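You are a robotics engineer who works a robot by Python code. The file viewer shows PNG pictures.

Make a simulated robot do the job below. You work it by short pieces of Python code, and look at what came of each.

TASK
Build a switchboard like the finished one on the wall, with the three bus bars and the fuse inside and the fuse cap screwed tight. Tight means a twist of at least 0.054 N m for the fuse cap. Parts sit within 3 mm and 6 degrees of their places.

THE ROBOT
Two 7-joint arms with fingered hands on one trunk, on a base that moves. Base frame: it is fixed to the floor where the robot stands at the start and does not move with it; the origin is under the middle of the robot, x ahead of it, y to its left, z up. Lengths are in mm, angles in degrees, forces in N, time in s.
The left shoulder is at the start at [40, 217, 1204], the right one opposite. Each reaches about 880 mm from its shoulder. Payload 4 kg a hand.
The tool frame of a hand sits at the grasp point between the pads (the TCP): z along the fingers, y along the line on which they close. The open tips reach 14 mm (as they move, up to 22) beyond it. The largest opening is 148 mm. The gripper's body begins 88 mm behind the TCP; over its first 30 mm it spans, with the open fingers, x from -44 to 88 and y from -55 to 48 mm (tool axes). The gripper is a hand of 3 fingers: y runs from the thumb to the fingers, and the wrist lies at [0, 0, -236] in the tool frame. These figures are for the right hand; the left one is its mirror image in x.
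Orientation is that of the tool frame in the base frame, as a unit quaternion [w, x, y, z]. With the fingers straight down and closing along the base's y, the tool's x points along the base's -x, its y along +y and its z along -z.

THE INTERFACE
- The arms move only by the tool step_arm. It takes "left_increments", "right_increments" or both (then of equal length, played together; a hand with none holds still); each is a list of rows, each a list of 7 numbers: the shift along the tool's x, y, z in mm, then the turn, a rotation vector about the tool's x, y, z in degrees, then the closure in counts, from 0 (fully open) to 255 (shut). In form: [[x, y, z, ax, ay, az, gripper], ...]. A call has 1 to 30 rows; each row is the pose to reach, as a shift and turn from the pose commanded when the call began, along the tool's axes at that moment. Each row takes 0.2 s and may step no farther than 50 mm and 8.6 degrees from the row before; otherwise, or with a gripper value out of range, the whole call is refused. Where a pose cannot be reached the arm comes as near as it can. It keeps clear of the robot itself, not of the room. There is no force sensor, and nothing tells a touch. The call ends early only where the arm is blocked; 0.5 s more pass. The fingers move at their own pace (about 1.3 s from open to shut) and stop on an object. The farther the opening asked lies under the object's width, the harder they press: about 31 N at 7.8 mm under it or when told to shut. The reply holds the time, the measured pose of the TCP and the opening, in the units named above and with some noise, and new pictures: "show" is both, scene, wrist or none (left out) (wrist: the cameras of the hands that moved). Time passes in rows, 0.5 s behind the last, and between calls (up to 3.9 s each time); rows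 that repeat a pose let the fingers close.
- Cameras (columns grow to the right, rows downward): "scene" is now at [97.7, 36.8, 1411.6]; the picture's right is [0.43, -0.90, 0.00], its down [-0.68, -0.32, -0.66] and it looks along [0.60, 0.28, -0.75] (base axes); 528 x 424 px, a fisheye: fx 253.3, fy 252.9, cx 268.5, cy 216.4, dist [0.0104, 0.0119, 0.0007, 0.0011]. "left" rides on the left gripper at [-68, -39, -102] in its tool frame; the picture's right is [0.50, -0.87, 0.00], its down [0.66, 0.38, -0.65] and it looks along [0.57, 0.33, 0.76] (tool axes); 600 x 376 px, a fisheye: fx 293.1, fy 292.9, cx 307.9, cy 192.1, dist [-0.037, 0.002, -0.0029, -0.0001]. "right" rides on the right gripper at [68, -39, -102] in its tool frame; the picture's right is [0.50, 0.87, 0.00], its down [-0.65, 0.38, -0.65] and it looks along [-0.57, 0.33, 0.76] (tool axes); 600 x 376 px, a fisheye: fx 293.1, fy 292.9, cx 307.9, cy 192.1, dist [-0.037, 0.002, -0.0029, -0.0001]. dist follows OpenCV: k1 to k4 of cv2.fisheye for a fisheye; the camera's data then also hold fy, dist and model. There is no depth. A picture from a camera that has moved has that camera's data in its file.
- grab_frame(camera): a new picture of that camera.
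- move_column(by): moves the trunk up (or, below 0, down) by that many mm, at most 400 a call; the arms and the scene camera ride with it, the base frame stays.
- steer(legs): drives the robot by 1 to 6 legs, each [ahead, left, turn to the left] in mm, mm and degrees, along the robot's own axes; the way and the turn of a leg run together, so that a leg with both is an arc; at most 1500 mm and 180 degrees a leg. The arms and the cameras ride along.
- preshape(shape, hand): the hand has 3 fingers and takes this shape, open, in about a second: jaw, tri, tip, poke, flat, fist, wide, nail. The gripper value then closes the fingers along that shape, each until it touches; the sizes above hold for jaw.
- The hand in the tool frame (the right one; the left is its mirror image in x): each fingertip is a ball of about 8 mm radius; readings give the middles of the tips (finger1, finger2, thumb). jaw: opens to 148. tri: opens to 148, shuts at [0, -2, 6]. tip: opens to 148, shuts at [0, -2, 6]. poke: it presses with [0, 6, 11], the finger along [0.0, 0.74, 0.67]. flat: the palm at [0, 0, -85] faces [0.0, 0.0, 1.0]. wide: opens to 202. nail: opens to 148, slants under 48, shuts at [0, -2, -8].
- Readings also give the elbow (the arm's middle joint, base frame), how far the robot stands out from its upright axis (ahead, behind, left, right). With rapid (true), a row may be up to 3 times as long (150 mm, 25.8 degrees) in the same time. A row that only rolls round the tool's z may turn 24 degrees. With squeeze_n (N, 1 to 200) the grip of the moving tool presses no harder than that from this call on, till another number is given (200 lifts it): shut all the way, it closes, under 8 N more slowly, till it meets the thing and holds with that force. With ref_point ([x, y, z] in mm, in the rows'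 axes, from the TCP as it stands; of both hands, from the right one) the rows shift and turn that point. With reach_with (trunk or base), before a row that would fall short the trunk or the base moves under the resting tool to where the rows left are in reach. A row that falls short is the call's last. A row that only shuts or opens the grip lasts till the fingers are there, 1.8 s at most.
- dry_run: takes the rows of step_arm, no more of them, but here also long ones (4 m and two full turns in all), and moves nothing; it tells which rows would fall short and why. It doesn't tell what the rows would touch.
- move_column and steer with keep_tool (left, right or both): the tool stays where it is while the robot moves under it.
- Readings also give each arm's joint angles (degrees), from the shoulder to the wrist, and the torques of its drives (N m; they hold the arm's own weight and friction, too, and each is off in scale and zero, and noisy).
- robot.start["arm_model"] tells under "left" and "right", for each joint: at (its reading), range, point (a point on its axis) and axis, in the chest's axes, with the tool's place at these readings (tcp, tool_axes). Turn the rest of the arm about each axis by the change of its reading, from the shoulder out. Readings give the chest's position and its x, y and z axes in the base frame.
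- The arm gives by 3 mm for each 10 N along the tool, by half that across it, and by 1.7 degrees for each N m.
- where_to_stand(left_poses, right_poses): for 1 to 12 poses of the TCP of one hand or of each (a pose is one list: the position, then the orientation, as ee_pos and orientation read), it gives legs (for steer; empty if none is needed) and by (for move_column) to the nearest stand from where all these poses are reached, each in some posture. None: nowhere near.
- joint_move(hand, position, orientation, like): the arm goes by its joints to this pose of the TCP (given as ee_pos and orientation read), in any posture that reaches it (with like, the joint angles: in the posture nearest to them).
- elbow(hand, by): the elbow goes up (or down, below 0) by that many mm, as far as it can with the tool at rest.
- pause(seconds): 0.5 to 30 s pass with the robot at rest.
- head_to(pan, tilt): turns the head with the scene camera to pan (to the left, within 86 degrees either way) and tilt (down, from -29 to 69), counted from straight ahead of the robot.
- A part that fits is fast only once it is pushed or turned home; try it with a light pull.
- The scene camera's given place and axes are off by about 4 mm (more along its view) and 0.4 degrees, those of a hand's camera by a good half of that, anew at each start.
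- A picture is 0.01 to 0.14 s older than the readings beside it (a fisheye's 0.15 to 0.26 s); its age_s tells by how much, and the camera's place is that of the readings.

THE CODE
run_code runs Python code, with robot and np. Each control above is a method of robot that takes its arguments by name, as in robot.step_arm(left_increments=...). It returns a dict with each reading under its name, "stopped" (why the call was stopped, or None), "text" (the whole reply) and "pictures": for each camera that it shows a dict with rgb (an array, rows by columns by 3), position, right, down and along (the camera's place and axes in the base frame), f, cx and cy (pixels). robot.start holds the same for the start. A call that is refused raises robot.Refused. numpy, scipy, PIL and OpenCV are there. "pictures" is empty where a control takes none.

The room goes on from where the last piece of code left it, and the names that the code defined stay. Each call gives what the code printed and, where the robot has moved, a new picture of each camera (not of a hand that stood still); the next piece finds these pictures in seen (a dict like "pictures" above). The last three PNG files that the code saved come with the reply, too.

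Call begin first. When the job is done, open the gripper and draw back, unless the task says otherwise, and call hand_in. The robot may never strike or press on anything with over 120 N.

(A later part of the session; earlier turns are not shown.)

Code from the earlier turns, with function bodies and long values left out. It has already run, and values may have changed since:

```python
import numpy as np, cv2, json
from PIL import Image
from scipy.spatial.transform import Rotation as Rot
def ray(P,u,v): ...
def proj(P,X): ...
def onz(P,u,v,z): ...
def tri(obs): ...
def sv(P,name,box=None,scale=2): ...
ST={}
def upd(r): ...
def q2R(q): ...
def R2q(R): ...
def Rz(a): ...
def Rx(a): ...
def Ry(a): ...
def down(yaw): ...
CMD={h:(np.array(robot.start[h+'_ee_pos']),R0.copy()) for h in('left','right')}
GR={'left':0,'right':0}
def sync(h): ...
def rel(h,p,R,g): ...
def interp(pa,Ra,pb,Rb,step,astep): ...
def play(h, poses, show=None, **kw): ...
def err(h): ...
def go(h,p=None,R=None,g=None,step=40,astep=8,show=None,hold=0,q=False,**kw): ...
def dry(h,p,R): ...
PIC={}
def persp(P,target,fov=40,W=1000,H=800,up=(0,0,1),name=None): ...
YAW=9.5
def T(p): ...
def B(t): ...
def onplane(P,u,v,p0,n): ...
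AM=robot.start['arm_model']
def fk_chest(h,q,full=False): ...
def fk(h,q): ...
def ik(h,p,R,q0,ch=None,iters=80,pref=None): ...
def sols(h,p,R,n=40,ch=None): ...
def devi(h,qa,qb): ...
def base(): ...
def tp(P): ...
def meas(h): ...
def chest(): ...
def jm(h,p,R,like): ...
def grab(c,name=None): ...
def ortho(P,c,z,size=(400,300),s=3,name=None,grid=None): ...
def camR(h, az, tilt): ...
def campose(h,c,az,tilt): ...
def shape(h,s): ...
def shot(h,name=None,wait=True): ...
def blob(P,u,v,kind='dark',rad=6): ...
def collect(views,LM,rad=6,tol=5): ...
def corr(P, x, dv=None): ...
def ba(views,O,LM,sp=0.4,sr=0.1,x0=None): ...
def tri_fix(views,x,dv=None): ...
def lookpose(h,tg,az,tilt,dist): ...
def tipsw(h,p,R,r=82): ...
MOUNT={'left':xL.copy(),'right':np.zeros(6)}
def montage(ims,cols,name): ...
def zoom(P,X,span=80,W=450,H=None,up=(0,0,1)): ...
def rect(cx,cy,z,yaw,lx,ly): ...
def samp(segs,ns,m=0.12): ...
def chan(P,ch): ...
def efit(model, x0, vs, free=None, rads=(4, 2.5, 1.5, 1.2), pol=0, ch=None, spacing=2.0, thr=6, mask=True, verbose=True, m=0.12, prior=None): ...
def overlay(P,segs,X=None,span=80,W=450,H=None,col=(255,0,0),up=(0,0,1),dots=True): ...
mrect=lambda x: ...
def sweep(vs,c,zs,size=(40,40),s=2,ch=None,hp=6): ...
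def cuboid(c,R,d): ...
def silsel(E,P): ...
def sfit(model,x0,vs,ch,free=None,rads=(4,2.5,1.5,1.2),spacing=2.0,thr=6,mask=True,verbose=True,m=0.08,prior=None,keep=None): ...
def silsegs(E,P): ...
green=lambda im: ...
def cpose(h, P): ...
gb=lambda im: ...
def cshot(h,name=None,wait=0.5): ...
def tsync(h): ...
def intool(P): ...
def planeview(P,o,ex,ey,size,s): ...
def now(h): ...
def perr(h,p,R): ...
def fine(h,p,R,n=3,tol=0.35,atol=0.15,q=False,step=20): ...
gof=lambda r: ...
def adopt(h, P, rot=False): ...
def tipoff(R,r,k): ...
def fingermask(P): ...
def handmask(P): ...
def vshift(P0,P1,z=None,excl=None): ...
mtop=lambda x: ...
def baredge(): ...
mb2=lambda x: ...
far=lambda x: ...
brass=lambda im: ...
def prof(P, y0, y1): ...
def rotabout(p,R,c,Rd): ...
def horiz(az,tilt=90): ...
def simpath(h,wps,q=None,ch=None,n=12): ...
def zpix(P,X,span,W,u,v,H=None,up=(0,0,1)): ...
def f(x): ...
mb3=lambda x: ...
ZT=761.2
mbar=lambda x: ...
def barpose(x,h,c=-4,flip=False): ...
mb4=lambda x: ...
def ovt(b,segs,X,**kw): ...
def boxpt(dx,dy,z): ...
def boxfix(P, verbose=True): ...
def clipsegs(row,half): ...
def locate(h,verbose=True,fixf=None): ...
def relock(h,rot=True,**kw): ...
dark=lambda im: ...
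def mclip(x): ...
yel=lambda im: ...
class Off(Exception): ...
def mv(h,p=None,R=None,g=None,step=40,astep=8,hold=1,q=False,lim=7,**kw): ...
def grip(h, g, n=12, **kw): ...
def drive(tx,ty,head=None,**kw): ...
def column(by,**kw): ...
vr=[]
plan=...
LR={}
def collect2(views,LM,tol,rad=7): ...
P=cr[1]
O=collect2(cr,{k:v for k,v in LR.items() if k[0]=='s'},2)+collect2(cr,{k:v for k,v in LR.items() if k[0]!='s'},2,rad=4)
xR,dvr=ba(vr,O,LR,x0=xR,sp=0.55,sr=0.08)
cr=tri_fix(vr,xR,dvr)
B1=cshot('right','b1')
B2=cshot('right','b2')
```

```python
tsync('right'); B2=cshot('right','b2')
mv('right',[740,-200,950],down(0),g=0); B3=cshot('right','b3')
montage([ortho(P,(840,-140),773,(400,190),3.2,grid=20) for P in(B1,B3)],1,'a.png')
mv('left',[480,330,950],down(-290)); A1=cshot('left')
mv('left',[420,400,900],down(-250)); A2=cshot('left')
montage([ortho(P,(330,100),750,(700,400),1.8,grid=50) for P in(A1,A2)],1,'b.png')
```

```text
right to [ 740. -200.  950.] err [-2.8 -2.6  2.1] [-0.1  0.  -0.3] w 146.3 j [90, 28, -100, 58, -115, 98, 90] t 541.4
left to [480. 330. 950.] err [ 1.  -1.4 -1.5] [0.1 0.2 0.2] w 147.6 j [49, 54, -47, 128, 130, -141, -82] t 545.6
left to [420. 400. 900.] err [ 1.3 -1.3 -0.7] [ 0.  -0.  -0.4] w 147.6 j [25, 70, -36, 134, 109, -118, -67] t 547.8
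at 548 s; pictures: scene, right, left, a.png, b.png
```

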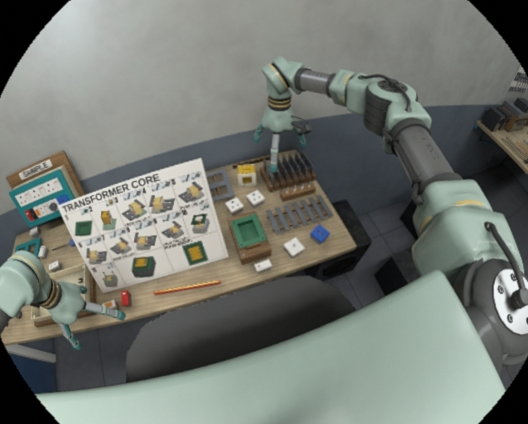

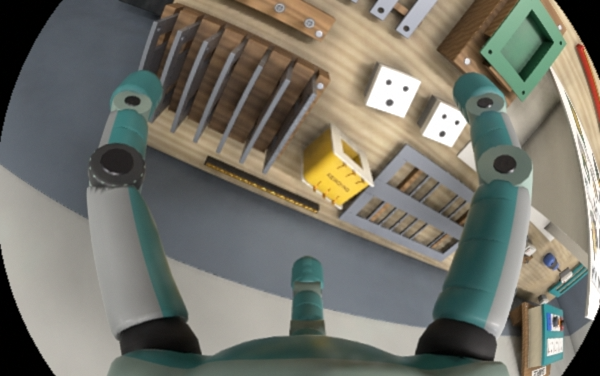

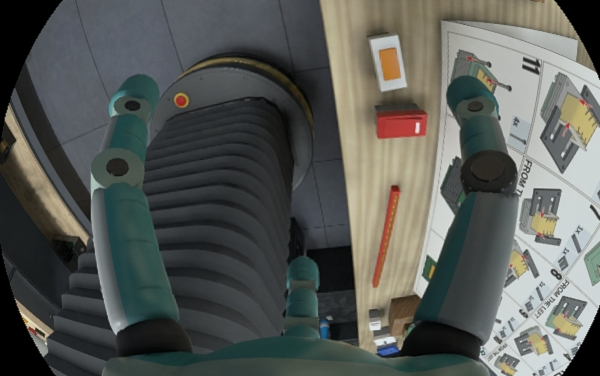

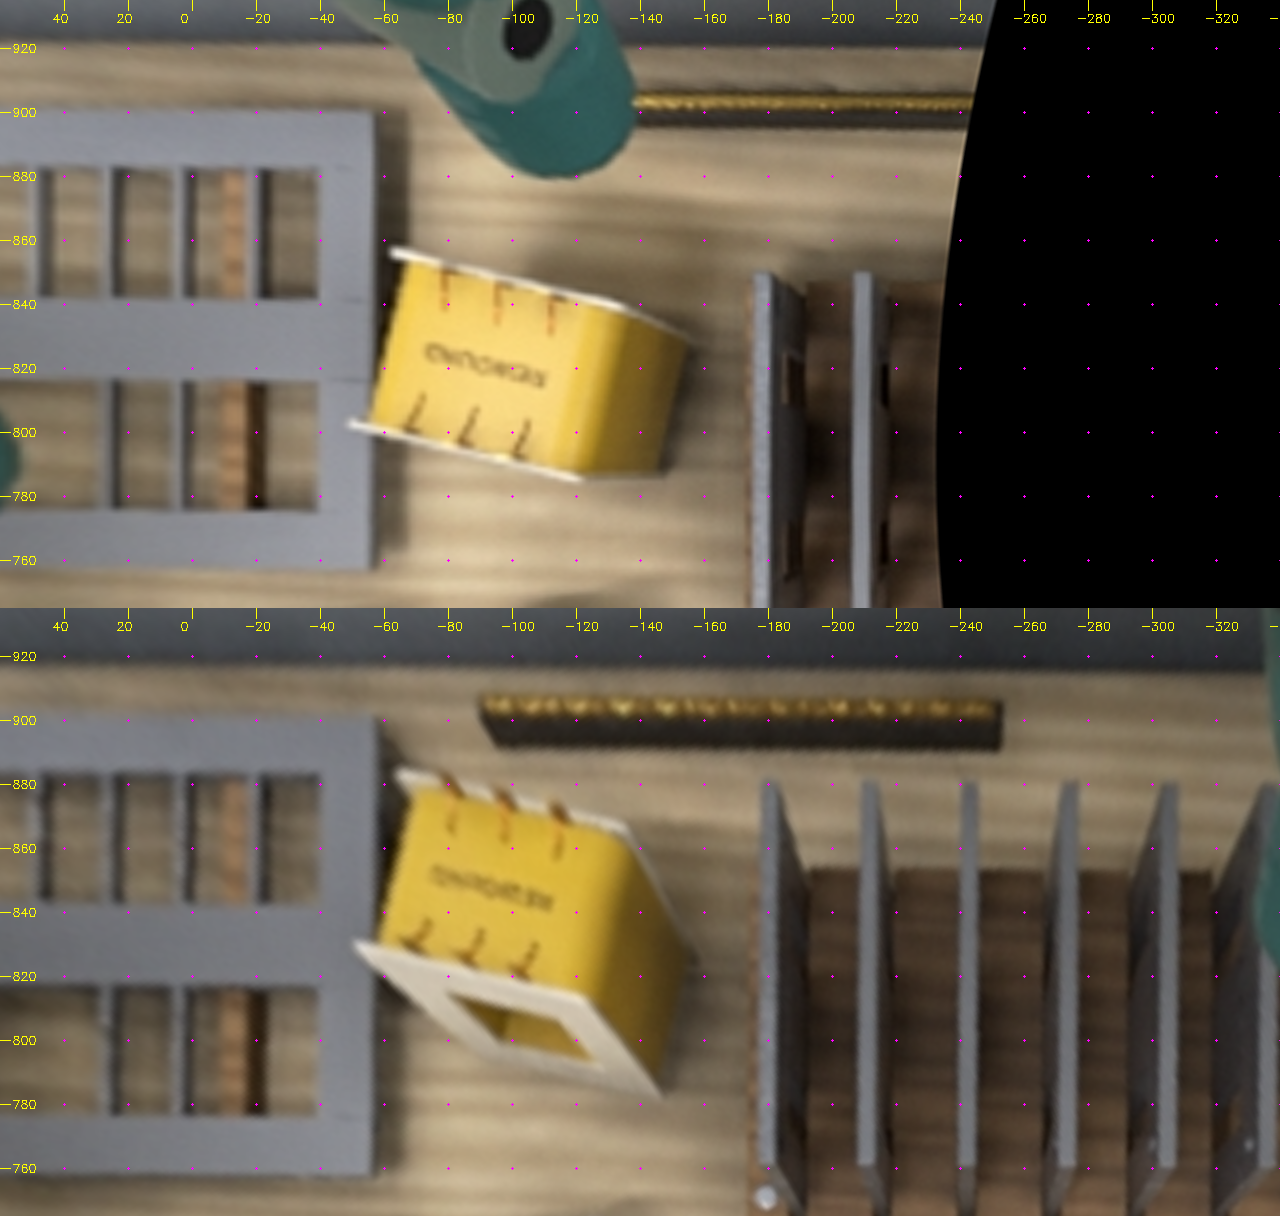

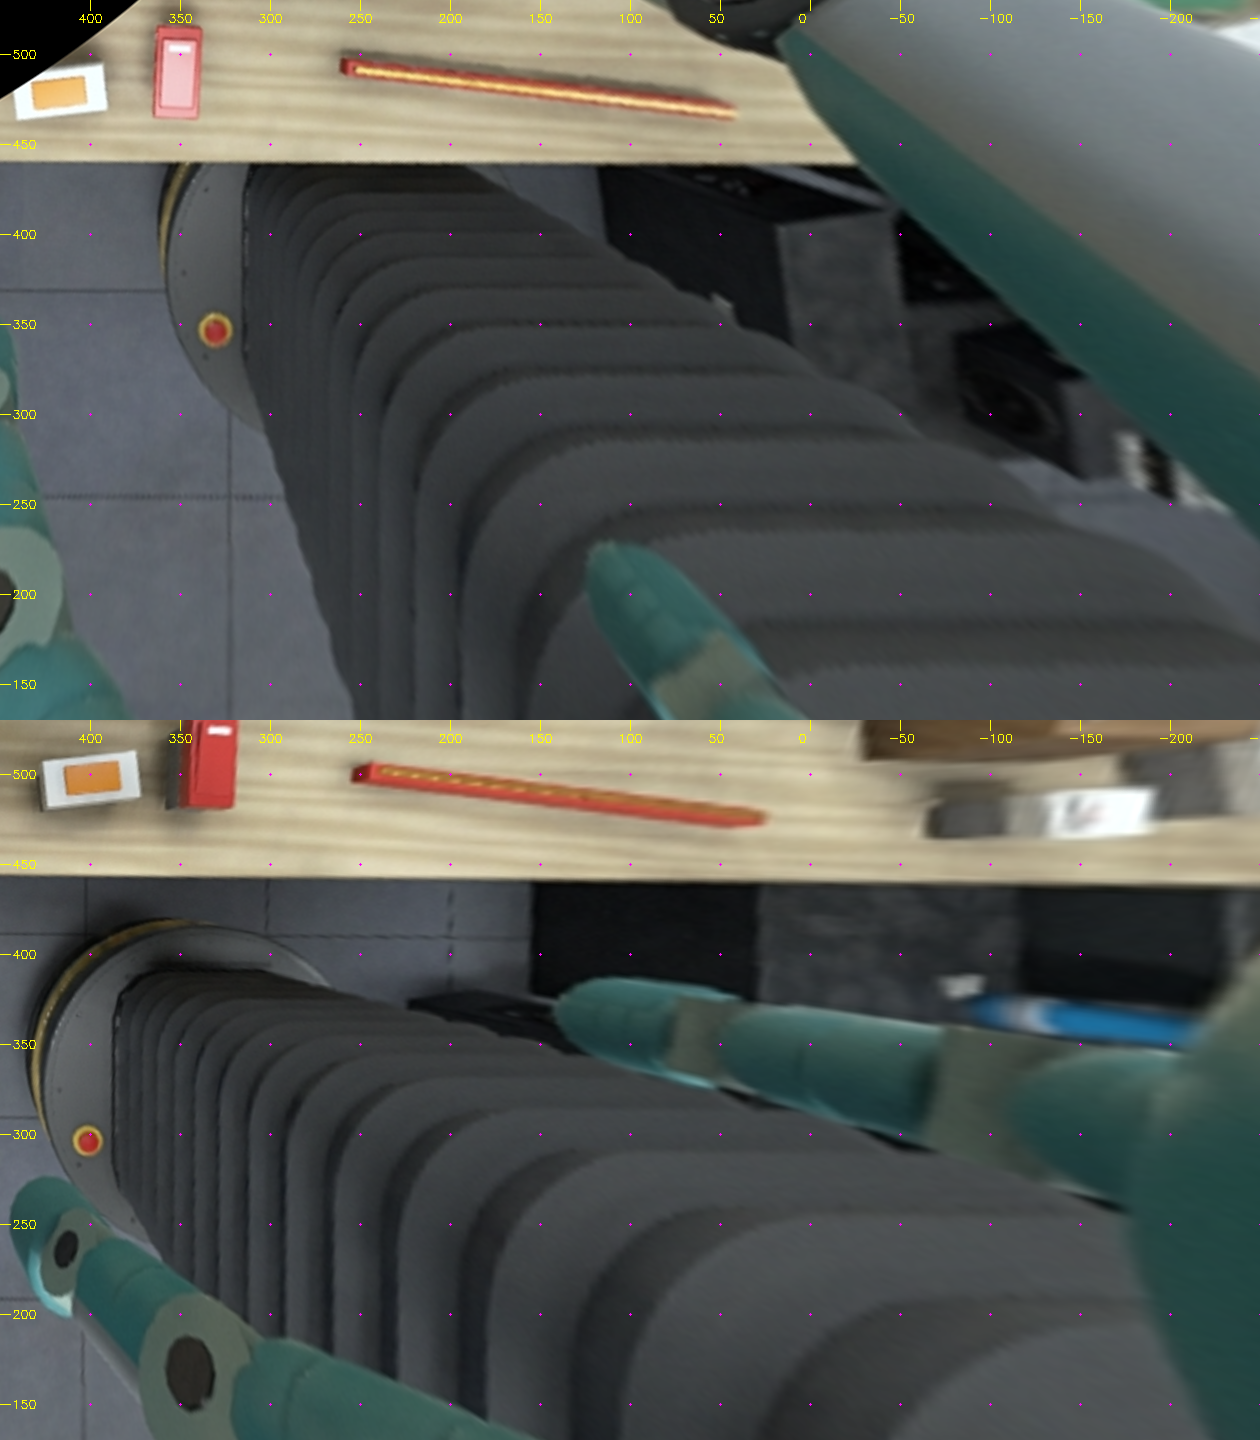

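```python
def opx(P,x,y,z=773): return proj(P,[x,y,z])
for n,a,b in [('lam1 back top',(850,-179),(881,-180)),('lam2 back top',(850,-209.5),(881,-212)),('bob back left top',(856,-62.5),(884,-64)),('bob front left top',(803,-49),(830,-51)),('bob front right top',(785.5,-122),(814,-122)),('bob back right top',(839,-135),(868,-135)),('grid br',(901,-57),(901.5,-58)),('grid fr',(757,-57),(758,-58))]:
    print(n,tri([(B1,*opx(B1,*a)),(B3,*opx(B3,*b))]))
xk=sfit(mbar,[902,-172,ZT+0.7,0,8,162,12],[B1,B2,B3],dark,rads=(4,2.5,1.5),free=[0,1,3,5],keep=lambda e: not (e[2][2]>0.5 or e[3][2]>0.5))
xk2=sfit(mbar,[902,-172,773.4,0,3.8,156,2.5],[B1,B2,B3],yel,rads=(4,2.5,1.5),free=[0,1,2,3,5])
x=efit(lambda x:[(np.array([x[0],-300,x[1]]),np.array([x[0],-60,x[1]]))],[927,761.2],[B1,B2,B3,cr[8],cr[9]],pol=1,rads=(4,2.5,1.5),free=[0,1])
montage([zoom(B2,[915,-130,770],span=150,W=700),zoom(cr[9],[915,-330,770],span=200,W=700)],2,'a.png')
```

```text
lam1 back top (array([ 837.6, -192.7,  831. ]), [[-0.0, 0.2], [-0.1, -0.1]])
lam2 back top (array([ 837.4, -217.5,  831.3]), [[0.0, -0.6], [0.4, 0.3]])
bob back left top (array([843.4, -97.4, 826.5]), [[-0.0, 0.1], [-0.0, -0.0]])
bob front left top (array([800.6, -85.5, 824.8]), [[0.0, -0.1], [0.1, 0.1]])
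bob front right top (array([ 786.4, -145.1,  826.6]), [[-0.0, 0.6], [-0.4, -0.4]])
bob back right top (array([ 829.5, -156. ,  827.6]), [[-0.0, 0.6], [-0.4, -0.3]])
grid br (array([900.1, -58.8, 774.9]), [[0.0, -0.3], [0.2, 0.2]])
grid fr (array([757.3, -59.2, 775.5]), [[0.0, -0.3], [0.2, 0.2]])
sfit [903.05, -171.65, 761.9, -0.35, 8.0, 163.29, 12.0] n [(28, 52), (29, 52), (52, 52)] med 0.09
sfit [902.24, -172.05, 773.57, -0.25, 3.8, 160.27, 2.5] n [(56, 96), (59, 96), (96, 96)] med 0.44
fit [925.84, 761.14] n [24, 25, 40, 22, 16] of 40 med 0.1
at 548 s; pictures: a.png
```

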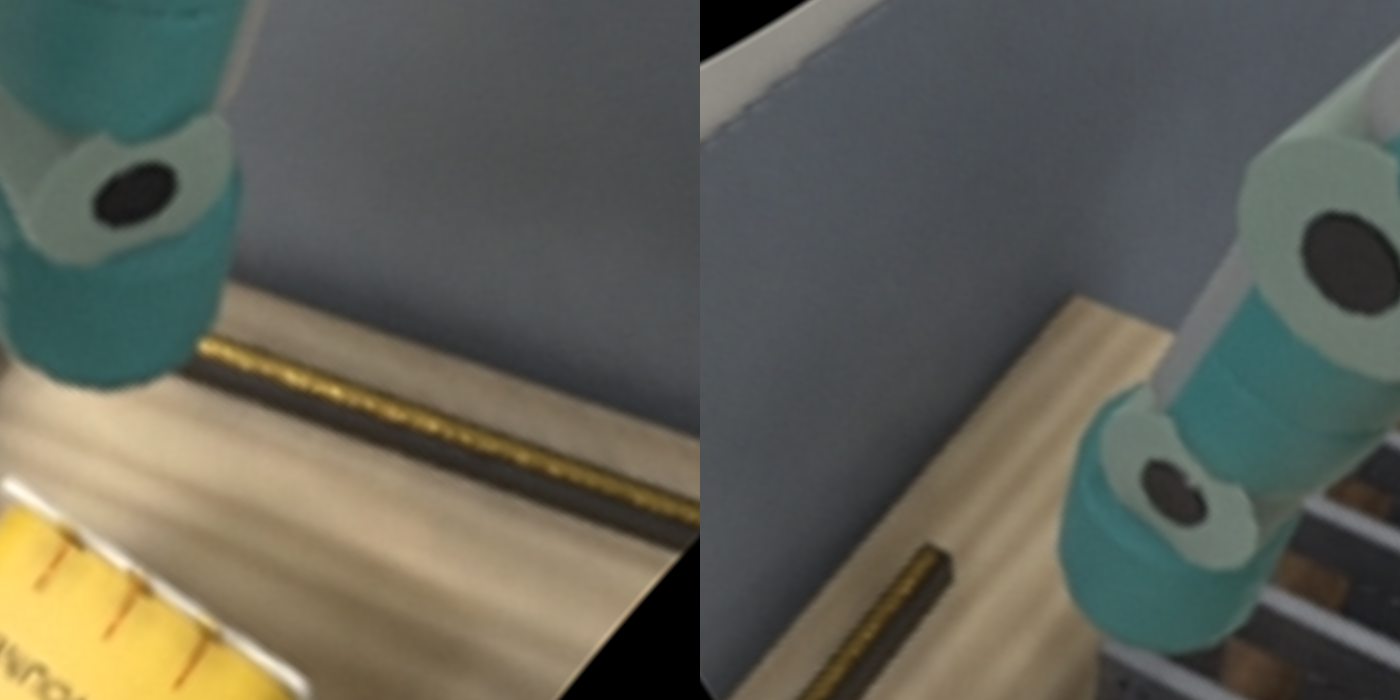

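```python
vs=[B1,B2,B3,cr[0],cr[1],cr[6],cr[7],cr[13],cr[11]]
print(tri([(B3,420,297),(B3,421,297)])[0] if False else '')
for P,(u,v) in ((B3,(250,272)),(cr[13],(250,297)),(cr[0],(250,304)),(B2,(170,150))):
    print(P['position'],[onplane(P,u,v,[xx,0,0],np.array([1.,0,0])).round(0).tolist() for xx in(926,946)])
for z0 in(870,880,890,900):
    x=efit(lambda x:[(np.array([x[0],-350,x[1]]),np.array([x[0],50,x[1]]))],[930,z0],vs,pol=-1,rads=(10,8,6,4,2.5,1.5),free=[0,1],thr=15)
Image.fromarray(overlay(B2,[(np.array([x[0],-350,x[1]]),np.array([x[0],50,x[1]]))],span=300,W=700)).save('a.png')
```

```text
[ 668.1 -241.5 1057.3] [[926.0, -164.0, 886.0], [946.0, -158.0, 872.0]]
[ 535.3 -240.8  990.9] [[926.0, -25.0, 928.0], [946.0, -14.0, 925.0]]
[ 510.8 -197.6 1064.2] [[926.0, -64.0, 849.0], [946.0, -58.0, 839.0]]
[ 772.  -184.3 1053.6] [[926.0, -76.0, 837.0], [946.0, -62.0, 809.0]]
fit [923.47, 885.75] n [0, 0, 0, 0, 2, 0, 0, 0, 1] of 40 med 0.13
fit [927.66, 884.59] n [0, 0, 0, 0, 2, 0, 0, 0, 1] of 40 med 0.09
fit [930.84, 900.41] n [10, 9, 22, 15, 0, 22, 20, 25, 13] of 40 med 0.26
fit [930.84, 900.41] n [10, 9, 22, 15, 0, 22, 20, 25, 13] of 40 med 0.26
at 548 s; pictures: a.png
```

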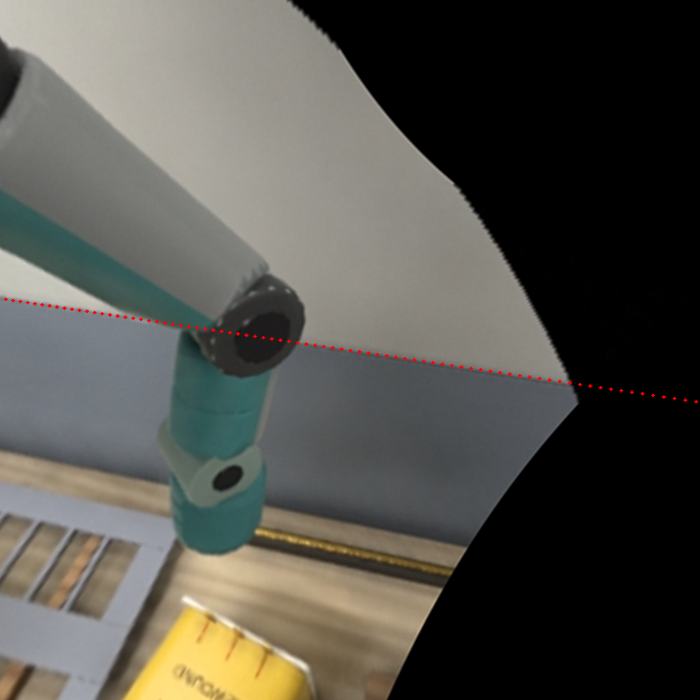

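```python
P=PIC['S1']
for n,u,v in [('speaker FL',668,525),('speaker FR',765,528),('under L',418,470),('under R',512,470),('box right',800,600),('box right2',835,635)]: print(n,onz(P,u/2,v/2,0))
mv('right',[520,-260,900],down(200)); P=cshot('right')
mv('right',[380,-200,900],down(280)); P2=cshot('right')
montage([ortho(Q,(500,-100),0,(1400,900),0.7,grid=100) for Q in(P,P2)],1,'a.png')
```

```text
speaker FL [ 580.5 -386.1    0. ]
speaker FR [ 560.  -700.6    0. ]
under L [755.7 373.7  -0. ]
under R [760.5  80.2  -0. ]
box right [ 324.6 -783.6    0. ]
box right2 [ 204.  -890.5    0. ]
right to [ 520. -260.  900.] err [89.1 22.7 21.9] [ 0.  -0.1 68.1] w 146.3 j [56, 43, -51, 96, -163, 134, 174] t 551.5
Traceback (most recent call last):
  File "code89", line 4, in <module>
    mv('right',[520,-260,900],down(200)); P=cshot('right')
    ~~^^^^^^^^^^^^^^^^^^^^^^^^^^^^^^^^^^
  File "code81", line 8, in mv
    if np.linalg.norm(e)>lim or np.linalg.norm(a)>1.8: raise Off('off course %s %s'%(e,a))
                                                       ^^^^^^^^^^^^^^^^^^^^^^^^^^^^^^^^^^^
Off: off course [89.1 22.7 21.9] [ 0.  -0.1 68.1]
at 552 s; pictures: scene, right
```

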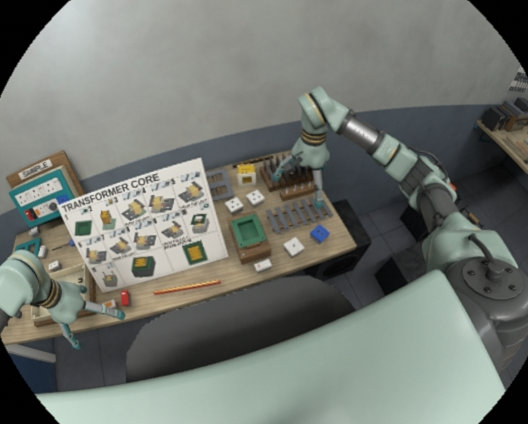

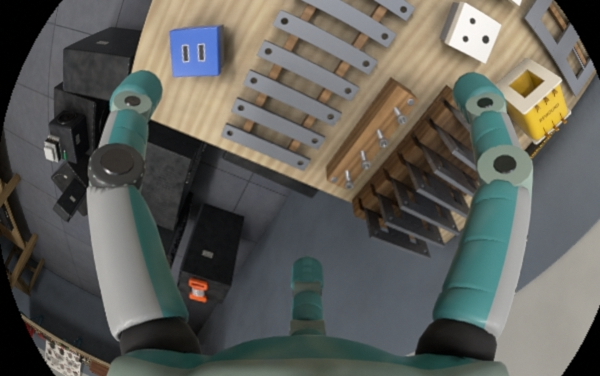

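```python
def swingtwist(Rrel):
    z=Rrel[:,2]; ax=np.cross([0,0,1.],z); s=np.linalg.norm(ax); ang=np.arctan2(s,z[2]); sw=ax/s*ang if s>1e-9 else np.zeros(3)
    Tw=Rot.from_rotvec(sw).as_matrix().T@Rrel; return sw,np.arctan2(Tw[1,0],Tw[0,0])
def path(pa,Ra,pb,Rb,step,astep,k=0):
    sw,tw=swingtwist(Ra.T@Rb); tw+=2*np.pi*k
    n=max(1,int(np.ceil(max(np.linalg.norm(pb-pa)/step,np.degrees(np.hypot(np.linalg.norm(sw),abs(tw))*1.02)/astep)-1e-6)))
    return [(pa+(pb-pa)*i/n,Ra@Rot.from_rotvec(sw*i/n).as_matrix()@Rz(np.degrees(tw*i/n))) for i in range(1,n+1)]
def simposes(h,ps,q=None):
    q=np.array(ST[h+'_joint angles'] if q is None else q,float); rg=np.array(AM[h]['range']); worst=0; marg=99
    for a,b in ps:
        q,e,el=ik(h,a,b,q,iters=25); worst=max(worst,e); marg=min(marg,rg[6,1]-abs(q[6]))
    return worst,marg,q
def go(h,p=None,R=None,g=None,step=40,astep=8,show=None,hold=0,q=False,k=None,**kw):
    pa,Ra=CMD[h]
    p=pa if p is None else np.array(p,float); R=Ra if R is None else R; g=GR[h] if g is None else g
    sw,tw=swingtwist(Ra.T@R)
    if k is None:
        k=0
        if abs(tw)>np.radians(12):
            w,m,_=simposes(h,path(pa,Ra,p,R,60,15))
            if m<4:
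                k2=-1 if tw>0 else 1; w2,m2,_=simposes(h,path(pa,Ra,p,R,60,15,k2))
                if m2>m+2: raise Off('needs the long way round: k=%d (margins %.0f %.0f)'%(k2,m,m2)) if abs(tw)<np.radians(100) else None
    ps=[(a,b,g) for a,b in path(pa,Ra,p,R,step,astep,k)]
    ps+=[ps[-1]]*hold
    return play(h,ps,show,**kw)
import inspect
def go(h,p=None,R=None,g=None,step=40,astep=8,show=None,hold=0,q=False,k=None,**kw):
    pa,Ra=CMD[h]
    p=pa if p is None else np.array(p,float); R=Ra if R is None else R; g=GR[h] if g is None else g
    sw,tw=swingtwist(Ra.T@R)
    if k is None:
        k=0
        if abs(tw)>np.radians(12):
            w,m,_=simposes(h,path(pa,Ra,p,R,60,15))
            if m<4:
                k2=-1 if tw>0 else 1; w2,m2,_=simposes(h,path(pa,Ra,p,R,60,15,k2))
                if m2>m+2 and abs(tw)>np.radians(100): k=k2
                else: raise Off('joint 7 margin %.0f (other way k=%d: %.0f)'%(m,k2,m2))
    ps=[(a,b,g) for a,b in path(pa,Ra,p,R,step,astep,k)]
    ps+=[ps[-1]]*hold
    return play(h,ps,show,**kw)
tsync('right')
mv('right',[580,-200,1080],down(0))
def ahead(h):
    bx,by,a=base(); d=Rz(a-YAW)@np.array([1,0,0.]); return ST['stands out'][0]-(CMD[h][0]-np.array([bx,by,0]))@d
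q,e,_=ik('right',[580,-200,1080],down(0),[95,50,-85,105,137,-110,10]); print(q,e)
try: jm('right',[580,-200,1080],down(0),q)
except robot.Refused as ex: print(ex)
```

```text
right to [ 580. -200. 1080.] err [-0.  -0.9  0.9] [-0.   0.1  0.1] w 146.3 j [90, 47, -75, 105, -135, 132, 100] t 554.5
[  98.8   47.   -88.3  104.   138.1 -119.     7.4] 0.03391346338221209
None [ 578.8 -199.3 1079. ] (array([-1.2,  0.7, -1. ]), array([ 0.1, -0.2,  0.1])) [100.3, 47.9, -89.8, 105.2, 138.0, -117.4, 6.7] 563.0
at 563 s; pictures: scene, right
```

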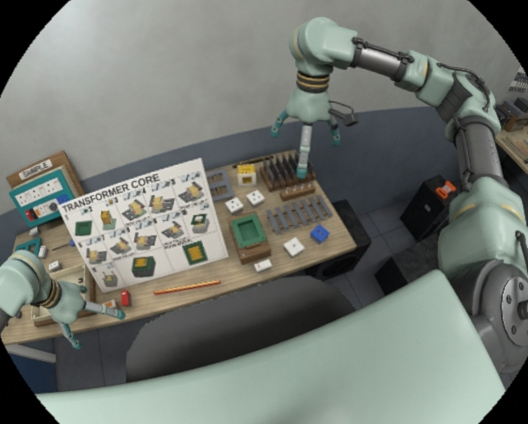

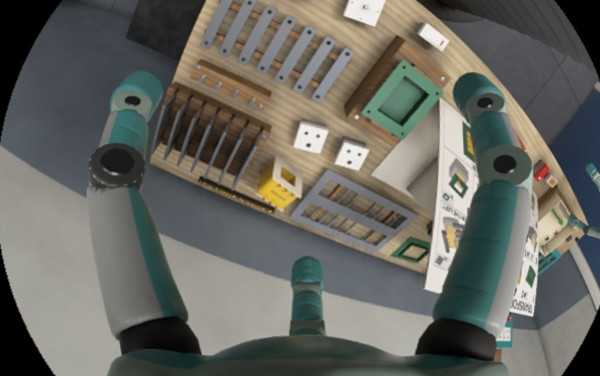

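```python
mv('left',[440,400,1110],down(-200))
drive(222,0)
print(ST['stands out'],CMD['right'][0])
mv('right',[760,-170,1000],down(-90),g=gof(19)); grip('right',gof(19)); print(ST['right_fingertips'])
for th in(0,6,10,14,18,22,26):
    mv('right',[780,-170,980],Ry(-th)@down(-90),q=True); print(th,ST['stands out'][0],round(ahead('right'),1),perr('right',*CMD['right'])[0],ST['right_joint angles'])
```

```text
left to [ 440.  400. 1110.] err [ 1.9  0.5 -2.9] [ 0.1 -0.  -0.2] w 147.6 j [86, 73, -63, 130, 157, -139, 2] t 565.0
base [214.5  -0.1   9.4] None t 567.2
[562.0, 276.0, 631.0, 534.0] [ 694.4 -249.9 1080.5]
right to [ 760. -170. 1000.] err [-1.5 -0.7  0.4] [ 0.1  0.  -0.1] w 21.7 j [99, 31, -107, 90, 126, -93, 84] t 570.3
[[16.3, 8.8, 5.4], [-15.4, 8.6, 6.2], [1.0, -18.6, 6.6]]
0 620.0 54.1 [-1.9 -0.3 -0.9] [96.3, 29.2, -106.3, 83.7, 124.4, -92.3, 80.3]
6 605.0 39.1 [0.8 0.2 0.4] [96.6, 31.6, -106.2, 90.6, 115.9, -87.7, 84.5]
10 598.0 32.1 [0.7 0.5 0.3] [96.7, 33.1, -106.4, 95.0, 110.0, -85.4, 87.7]
14 595.0 29.1 [-2.2 -1.4 -1.2] [96.6, 34.5, -106.6, 99.4, 103.8, -83.5, 91.5]
18 592.0 26.1 [-1.3 -0.5 -0.4] [96.3, 35.7, -106.8, 103.1, 98.1, -82.2, 95.2]
22 593.0 27.1 [ 1.   0.2 -1.1] [95.9, 36.6, -107.1, 106.7, 91.8, -81.6, 99.4]
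26 591.0 25.1 [-0.5 -0.7  1.2] [95.2, 37.6, -107.3, 110.4, 85.5, -81.7, 103.9]
at 578 s; pictures: scene, right, left
```

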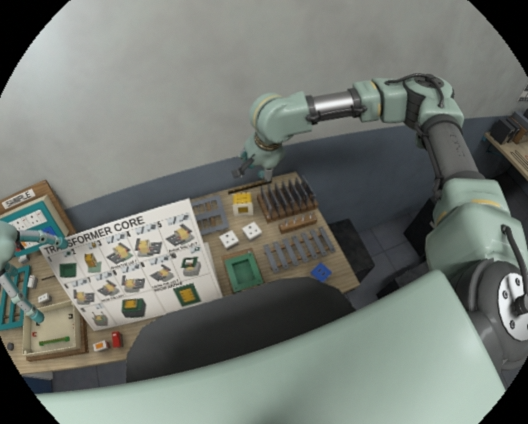

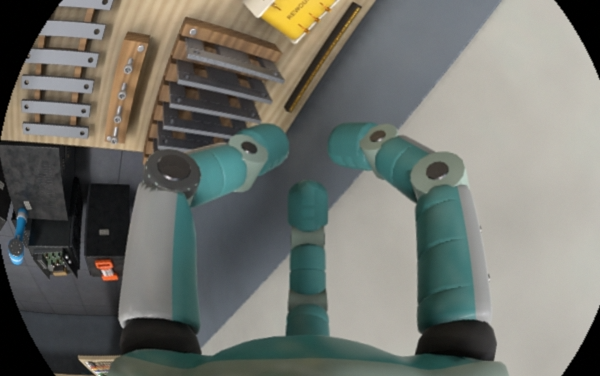

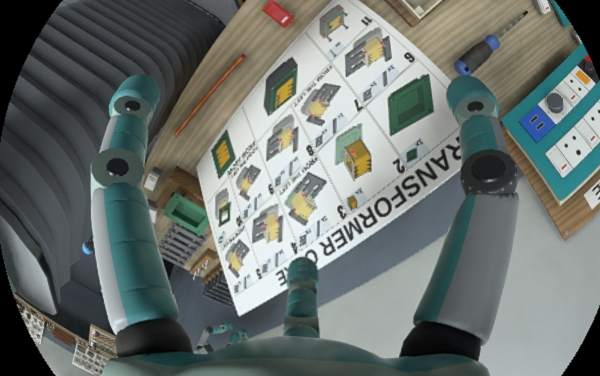

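```python
Rk=Ry(-16)@down(-90.3)
mv('right',[880,-170,900],Rk,step=25); C1=cshot('right')
mv('right',[895,-170,860],Rk,step=15); C2=cshot('right'); print(ST['stands out'][0]+base()[0])
for P in(C1,C2): sfit(mbar,xk2,[P],yel,rads=(4,2.5,1.5),free=[0,1,3]); sfit(mbar,xk,[P],dark,rads=(4,2.5,1.5),free=[0,1,3])
for z in(775,780,785): print(z,sweep([B1,B3,C1,C2],(835,-182),np.array([z]),size=(24,30)))
montage([ortho(P,(850,-170),780,(200,150),3.4,grid=20) for P in(B1,B3,C1,C2)],2,'a.png')
```

```text
right to [ 880. -170.  900.] err [-0.9 -0.8 -0.7] [ 0.1 -0.3  0. ] w 21.7 j [84, 24, -102, 68, 99, -74, 70] t 580.1
right to [ 895. -170.  860.] err [1.2 0.2 1.2] [0.2 0.  0. ] w 21.7 j [79, 20, -101, 57, 97, -70, 63] t 582.0
924.4255852120064
sfit [901.95, -179.49, 773.57, -0.53, 3.8, 160.27, 2.5] n [(63, 96)] med 0.32
sfit [902.66, -117.01, 761.9, -0.26, 8.0, 163.29, 12.0] n [(50, 100)] med 0.14
sfit [902.89, -179.16, 773.57, -0.48, 3.8, 160.27, 2.5] n [(50, 96)] med 0.22
sfit [903.34, -120.13, 761.9, -0.29, 8.0, 163.29, 12.0] n [(52, 100)] med 0.2
775 (np.int64(775), -0.13)
780 (np.int64(780), 0.12)
785 (np.int64(785), 0.46)
at 582 s; pictures: scene, right, a.png
```

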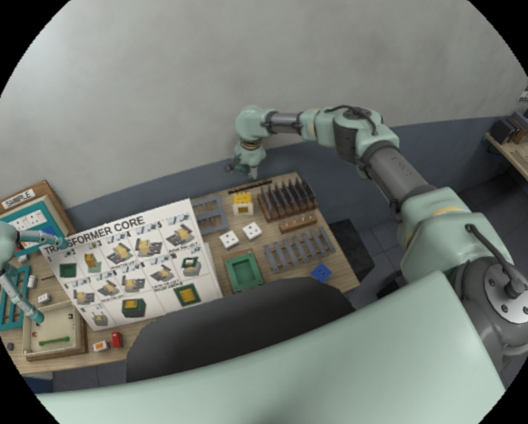

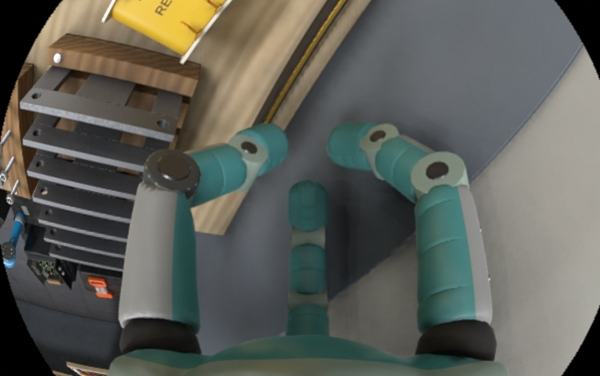

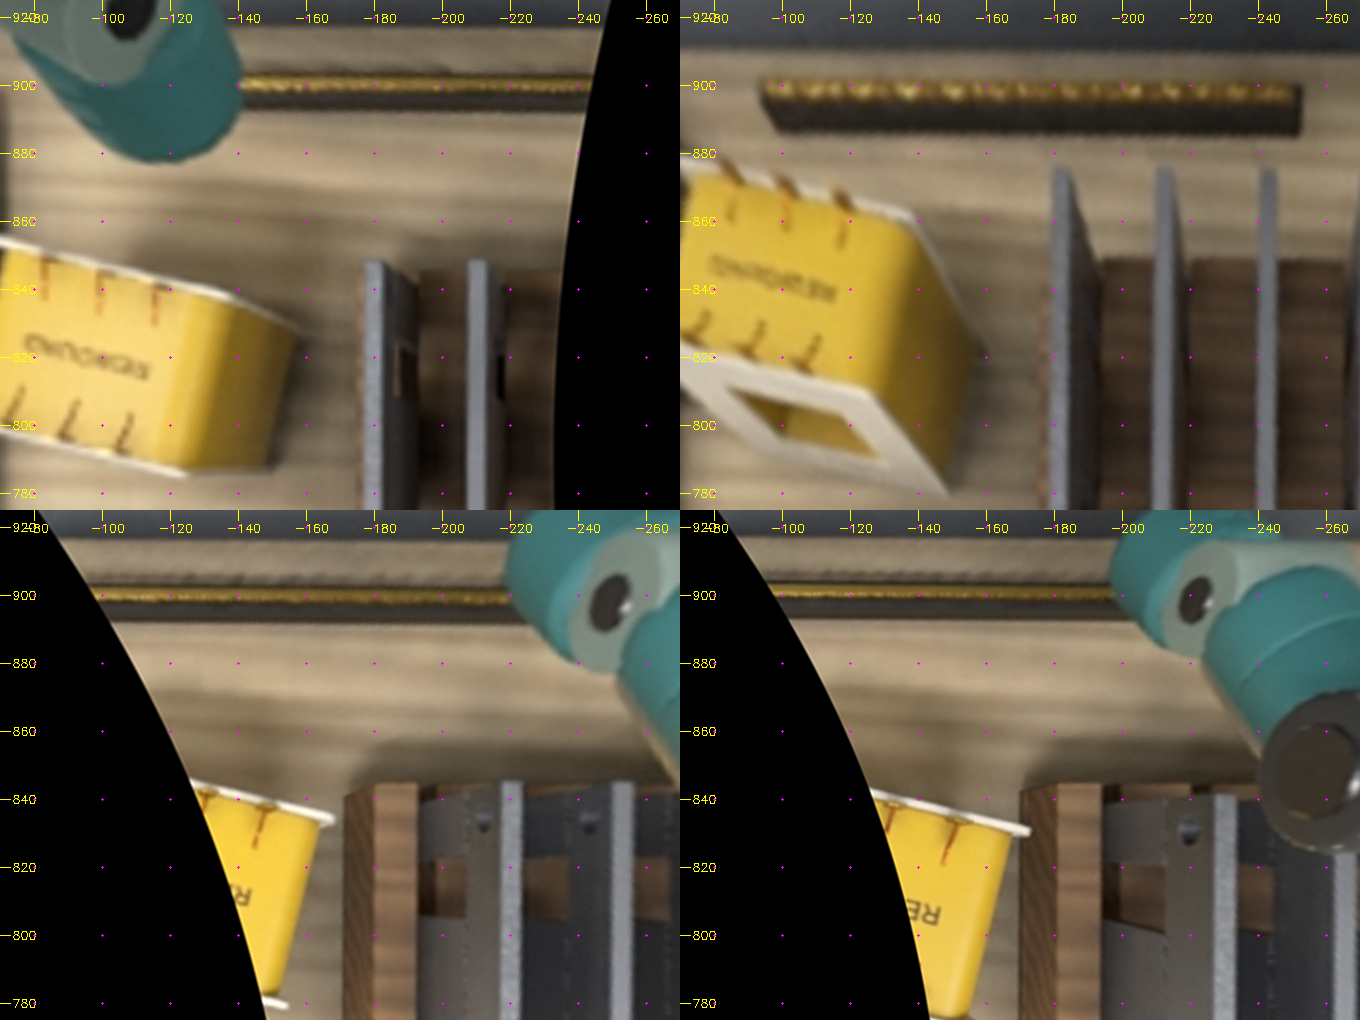

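```python
def barx(h,x0=None):
    P=cshot(h); a=sfit(mbar,xk2 if x0 is None else x0,[P],yel,rads=(4,2.5,1.5),free=[0,3],verbose=False)
    return P,a
mv('right',[903,-169,825],step=10)
P,a=barx('right'); print(a,P['tool'][0]); adopt('right',P); X=a[0]+2.0
mv('right',[X,-169,800],step=6)
P,a=barx('right'); print(a,P['tool'][0],a[0]-P['tool'][0][0],ST['right_fingertips'],ST['stands out'][0]+base()[0])
Image.fromarray(overlay(P,silsegs(mbar(a),P),X=[885,-169,785],span=160,W=900)).save('a.png')
```

```text
right to [ 903. -169.  825.] err [-0.3 -0.8 -1.5] [ 0.2  0.1 -0. ] w 21.7 j [75, 16, -100, 48, 96, -67, 57] t 583.8
[ 902.2 -172.   773.6   -0.5    3.8  160.3    2.5] [ 902.8 -169.9  823.7]
right to [ 904.2 -169.   800. ] err [-2.3  1.4  1.2] [ 0.1 -0.  -0. ] w 21.7 j [72, 14, -99, 43, 95, -64, 53] t 585.6
[ 900.2 -172.   773.6   -0.7    3.8  160.3    2.5] [ 901.8 -167.7  801.1] -1.692580845632051 [[16.3, 8.8, 5.4], [-15.4, 8.6, 6.2], [1.0, -18.6, 6.6]] 932.4255852120064
at 586 s; pictures: scene, right, a.png
```

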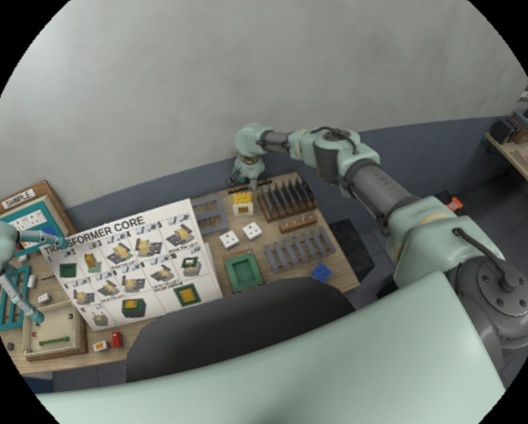

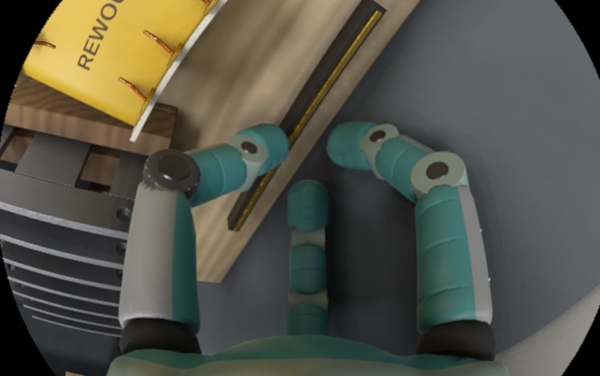

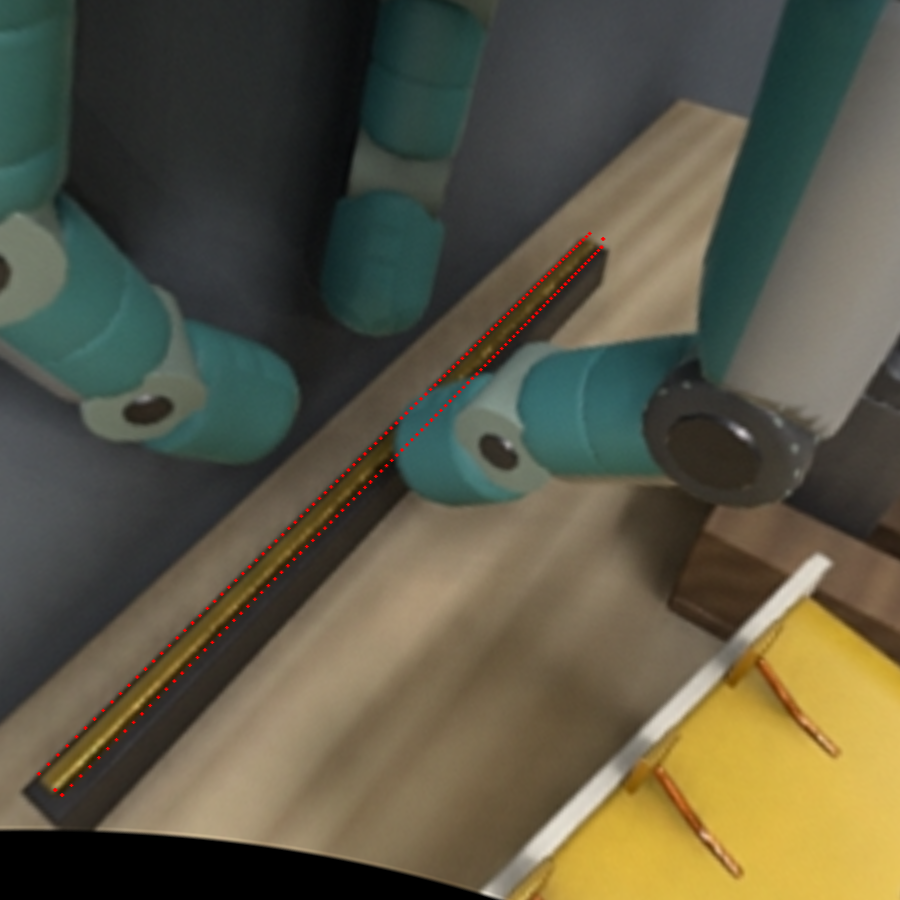

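```python
mv('right',[904.2,-169,787],step=4)
mv('right',[904.2,-169,780.8],step=2); P,a=barx('right'); print(a[0]-P['tool'][0][0],ST['right_fingertips']); im0=zoom(P,[895,-150,775],span=160,W=650)
def cage(xb_,th,zt=769.8):
    R=Ry(-th)@down(-90.3); to=tipoff(R,19,'th'); fo=(tipoff(R,19,'f1')+tipoff(R,19,'f2'))/2
    return np.array([xb_-fo[0],-169,zt-to[2]]),R
xf0=904.2+10.8
ps=[(*cage(xf0-s*11,16-s*5),GR['right']) for s in np.linspace(0,1,9)[1:]]
play('right',ps+[ps[-1]]); P,a=barx('right',xk2-[9,0,0,0,0,0,0]); print(a,perr('right',*CMD['right']),ST['right_fingertips'])
montage([im0,zoom(P,[890,-150,775],span=160,W=650)],2,'a.png')
```

```text
right to [ 904.2 -169.   787. ] err [-0.7  0.4  1.5] [ 0.2  0.  -0. ] w 21.7 j [71, 13, -98, 40, 95, -63, 51] t 588.1
right to [ 904.2 -169.   780.8] err [-0.4  0.9  1.8] [ 0.2 -0.1  0.1] w 21.7 j [70, 12, -98, 38, 95, -62, 50] t 589.3
-1.088258597067238 [[16.3, 8.8, 5.4], [-15.4, 8.6, 6.2], [1.0, -18.6, 6.6]]
[ 896.6 -172.   773.6   -0.9    3.8  160.3    2.5] (array([-0.4,  1.1,  1.2]), array([-0. , -0.2, -0.1])) [[17.1, 9.3, 5.8], [-15.4, 8.6, 6.2], [1.0, -18.6, 6.6]]
at 592 s; pictures: scene, right, a.png
```

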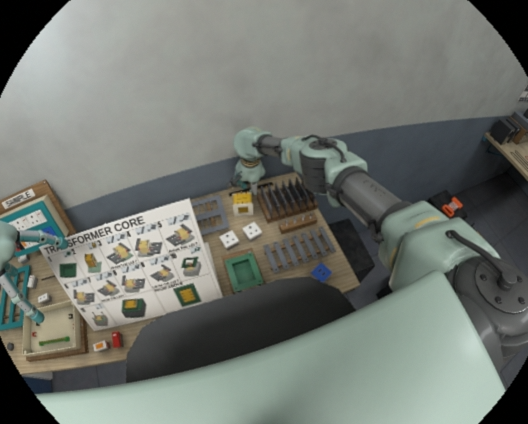

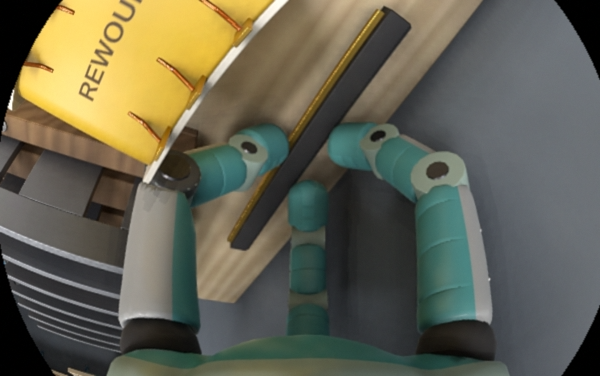

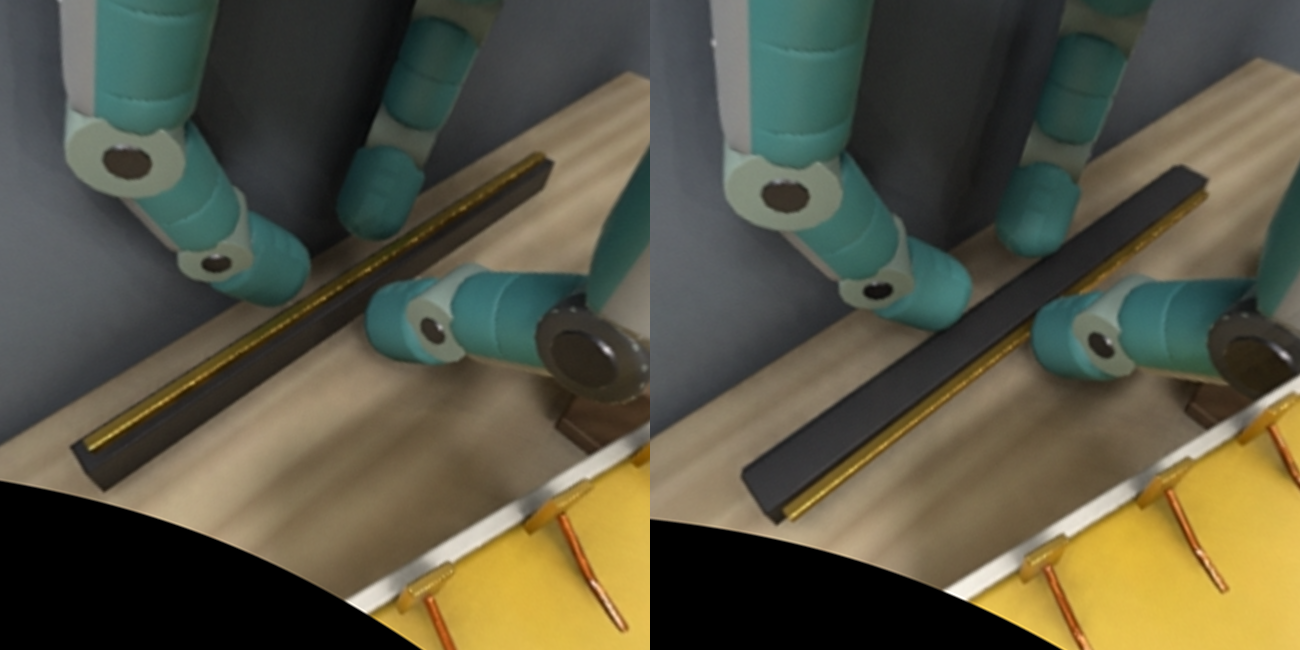

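```python
ps=[(*cage(xf0-11-s*17,11-s*9 if s>0.15 else 11-s*14,zt=769.0),GR['right']) for s in np.linspace(0,1,13)[1:]]
play('right',ps+[ps[-1]]); P=cshot('right'); print(CMD['right'][0],perr('right',*CMD['right']),ST['right_fingertips'],ST['stands out'][0]+base()[0])
x=sfit(mbar,[877,-172,ZT,-0.9,12,163,8],[P],dark,rads=(10,6,4,2.5,1.5),free=[0,1,3])
Image.fromarray(overlay(P,silsegs(mbar(x),P),X=[875,-160,770],span=200,W=900)).save('a.png')
```

```text
[ 877.3 -169.   775.7] (array([ 3.5, -0.2,  1.5]), array([ 0.1, -3.3, -0. ])) [[17.1, 9.3, 5.8], [-15.4, 8.5, 6.3], [1.0, -18.6, 6.6]] 921.4255852120064
sfit [879.66, -172.93, 761.2, 1.97, 12.0, 163.0, 8.0] n [(45, 100)] med 0.31
at 596 s; pictures: scene, right, a.png
```

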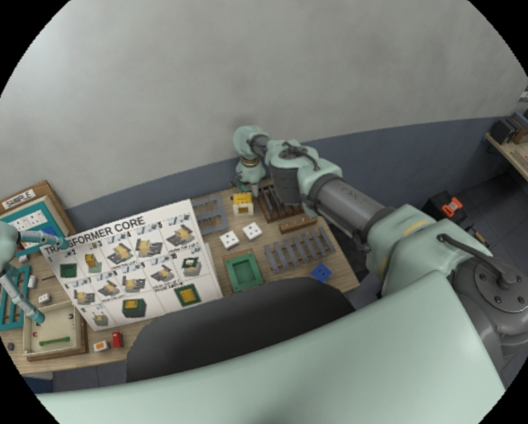

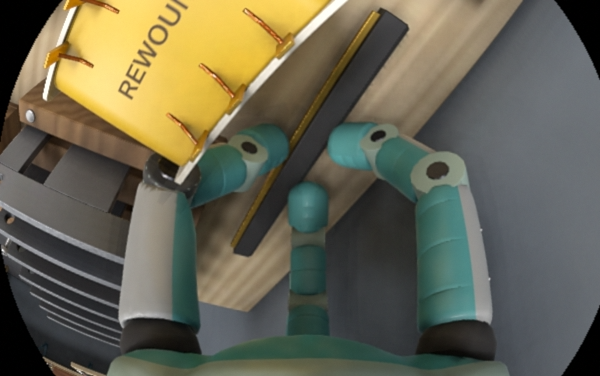

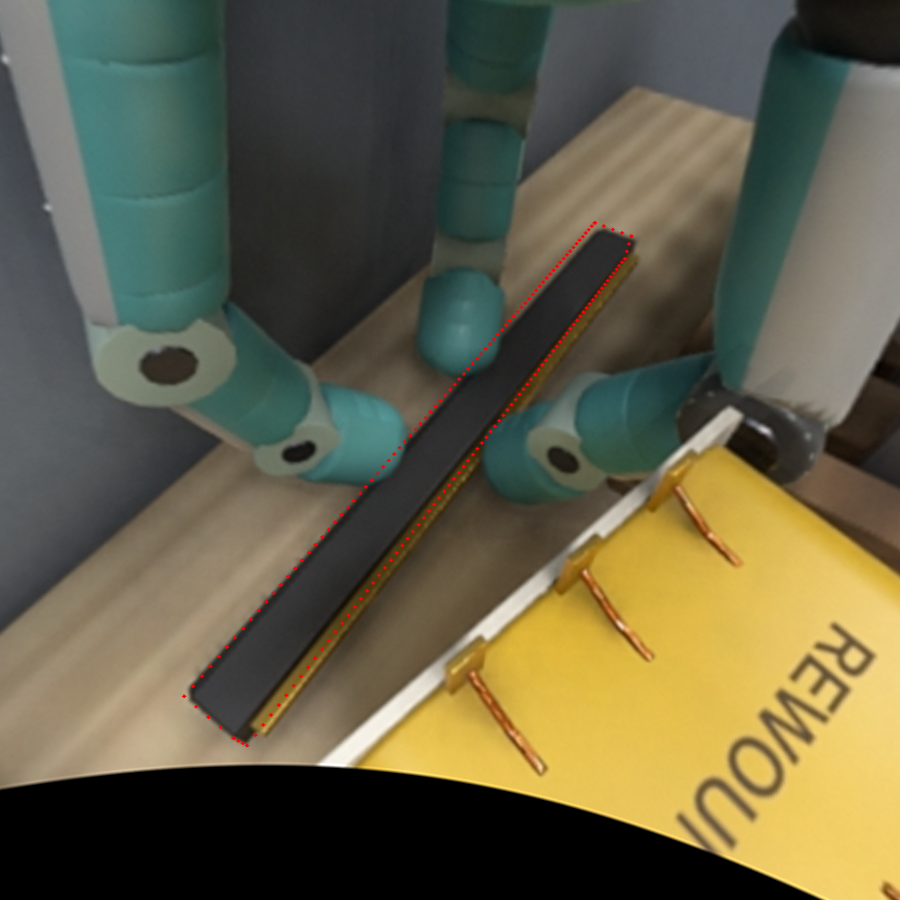

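```python
tsync('right'); p,R=CMD['right']; print(p,np.degrees(Rot.from_matrix(R@down(-90).T).as_rotvec()))
mv('right',p+[0.5,0,15],Ry(-6)@down(-90),step=4)
mv('right',[875,-169,880],Ry(-8)@down(-90),step=15)
mv('left',CMD['left'][0]+[-60,60,60],q=True)
column(-130,keep_tool='both')
print(CMD['right'][0],CMD['left'][0],ST['right_elbow'])
Rk=Ry(-2.5)@down(-89)
mv('right',[879,-169,870],Rk,step=10,g=gof(22)); P=cshot('right'); print(ST['stands out'][0]+base()[0])
x=sfit(mbar,[879,-172,ZT,1.5,12,163,8],[P],dark,rads=(6,4,2.5,1.5),free=[0,3]); print(P['tool'][0])
Image.fromarray(overlay(P,silsegs(mbar(x),P),X=[875,-160,770],span=200,W=900)).save('a.png')
```

```text
[ 880.8 -169.2  777.1] [ 0.1 -5.3 -0.3]
right to [ 881.3 -169.2  792.1] err [-0.5  0.8  0.8] [-0.   0.2 -0.3] w 22.0 j [71, 8, -96, 29, 107, -76, 44] t 597.0
right to [ 875. -169.  880.] err [-2.6 -0.5  1.6] [-0.3 -0.  -0.3] w 22.1 j [80, 19, -97, 56, 106, -83, 63] t 599.0
Traceback (most recent call last):
  File "code96", line 5, in <module>
    mv('left',CMD['left'][0]+[-60,60,60],q=True)
    ~~^^^^^^^^^^^^^^^^^^^^^^^^^^^^^^^^^^^^^^^^^^
  File "code81", line 8, in mv
    if np.linalg.norm(e)>lim or np.linalg.norm(a)>1.8: raise Off('off course %s %s'%(e,a))
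                                                       ^^^^^^^^^^^^^^^^^^^^^^^^^^^^^^^^^^^
Off: off course [ 6.8 -3.8 -6.6] [-0.1  0.1 -0.1]
at 601 s; pictures: scene, right, left
```

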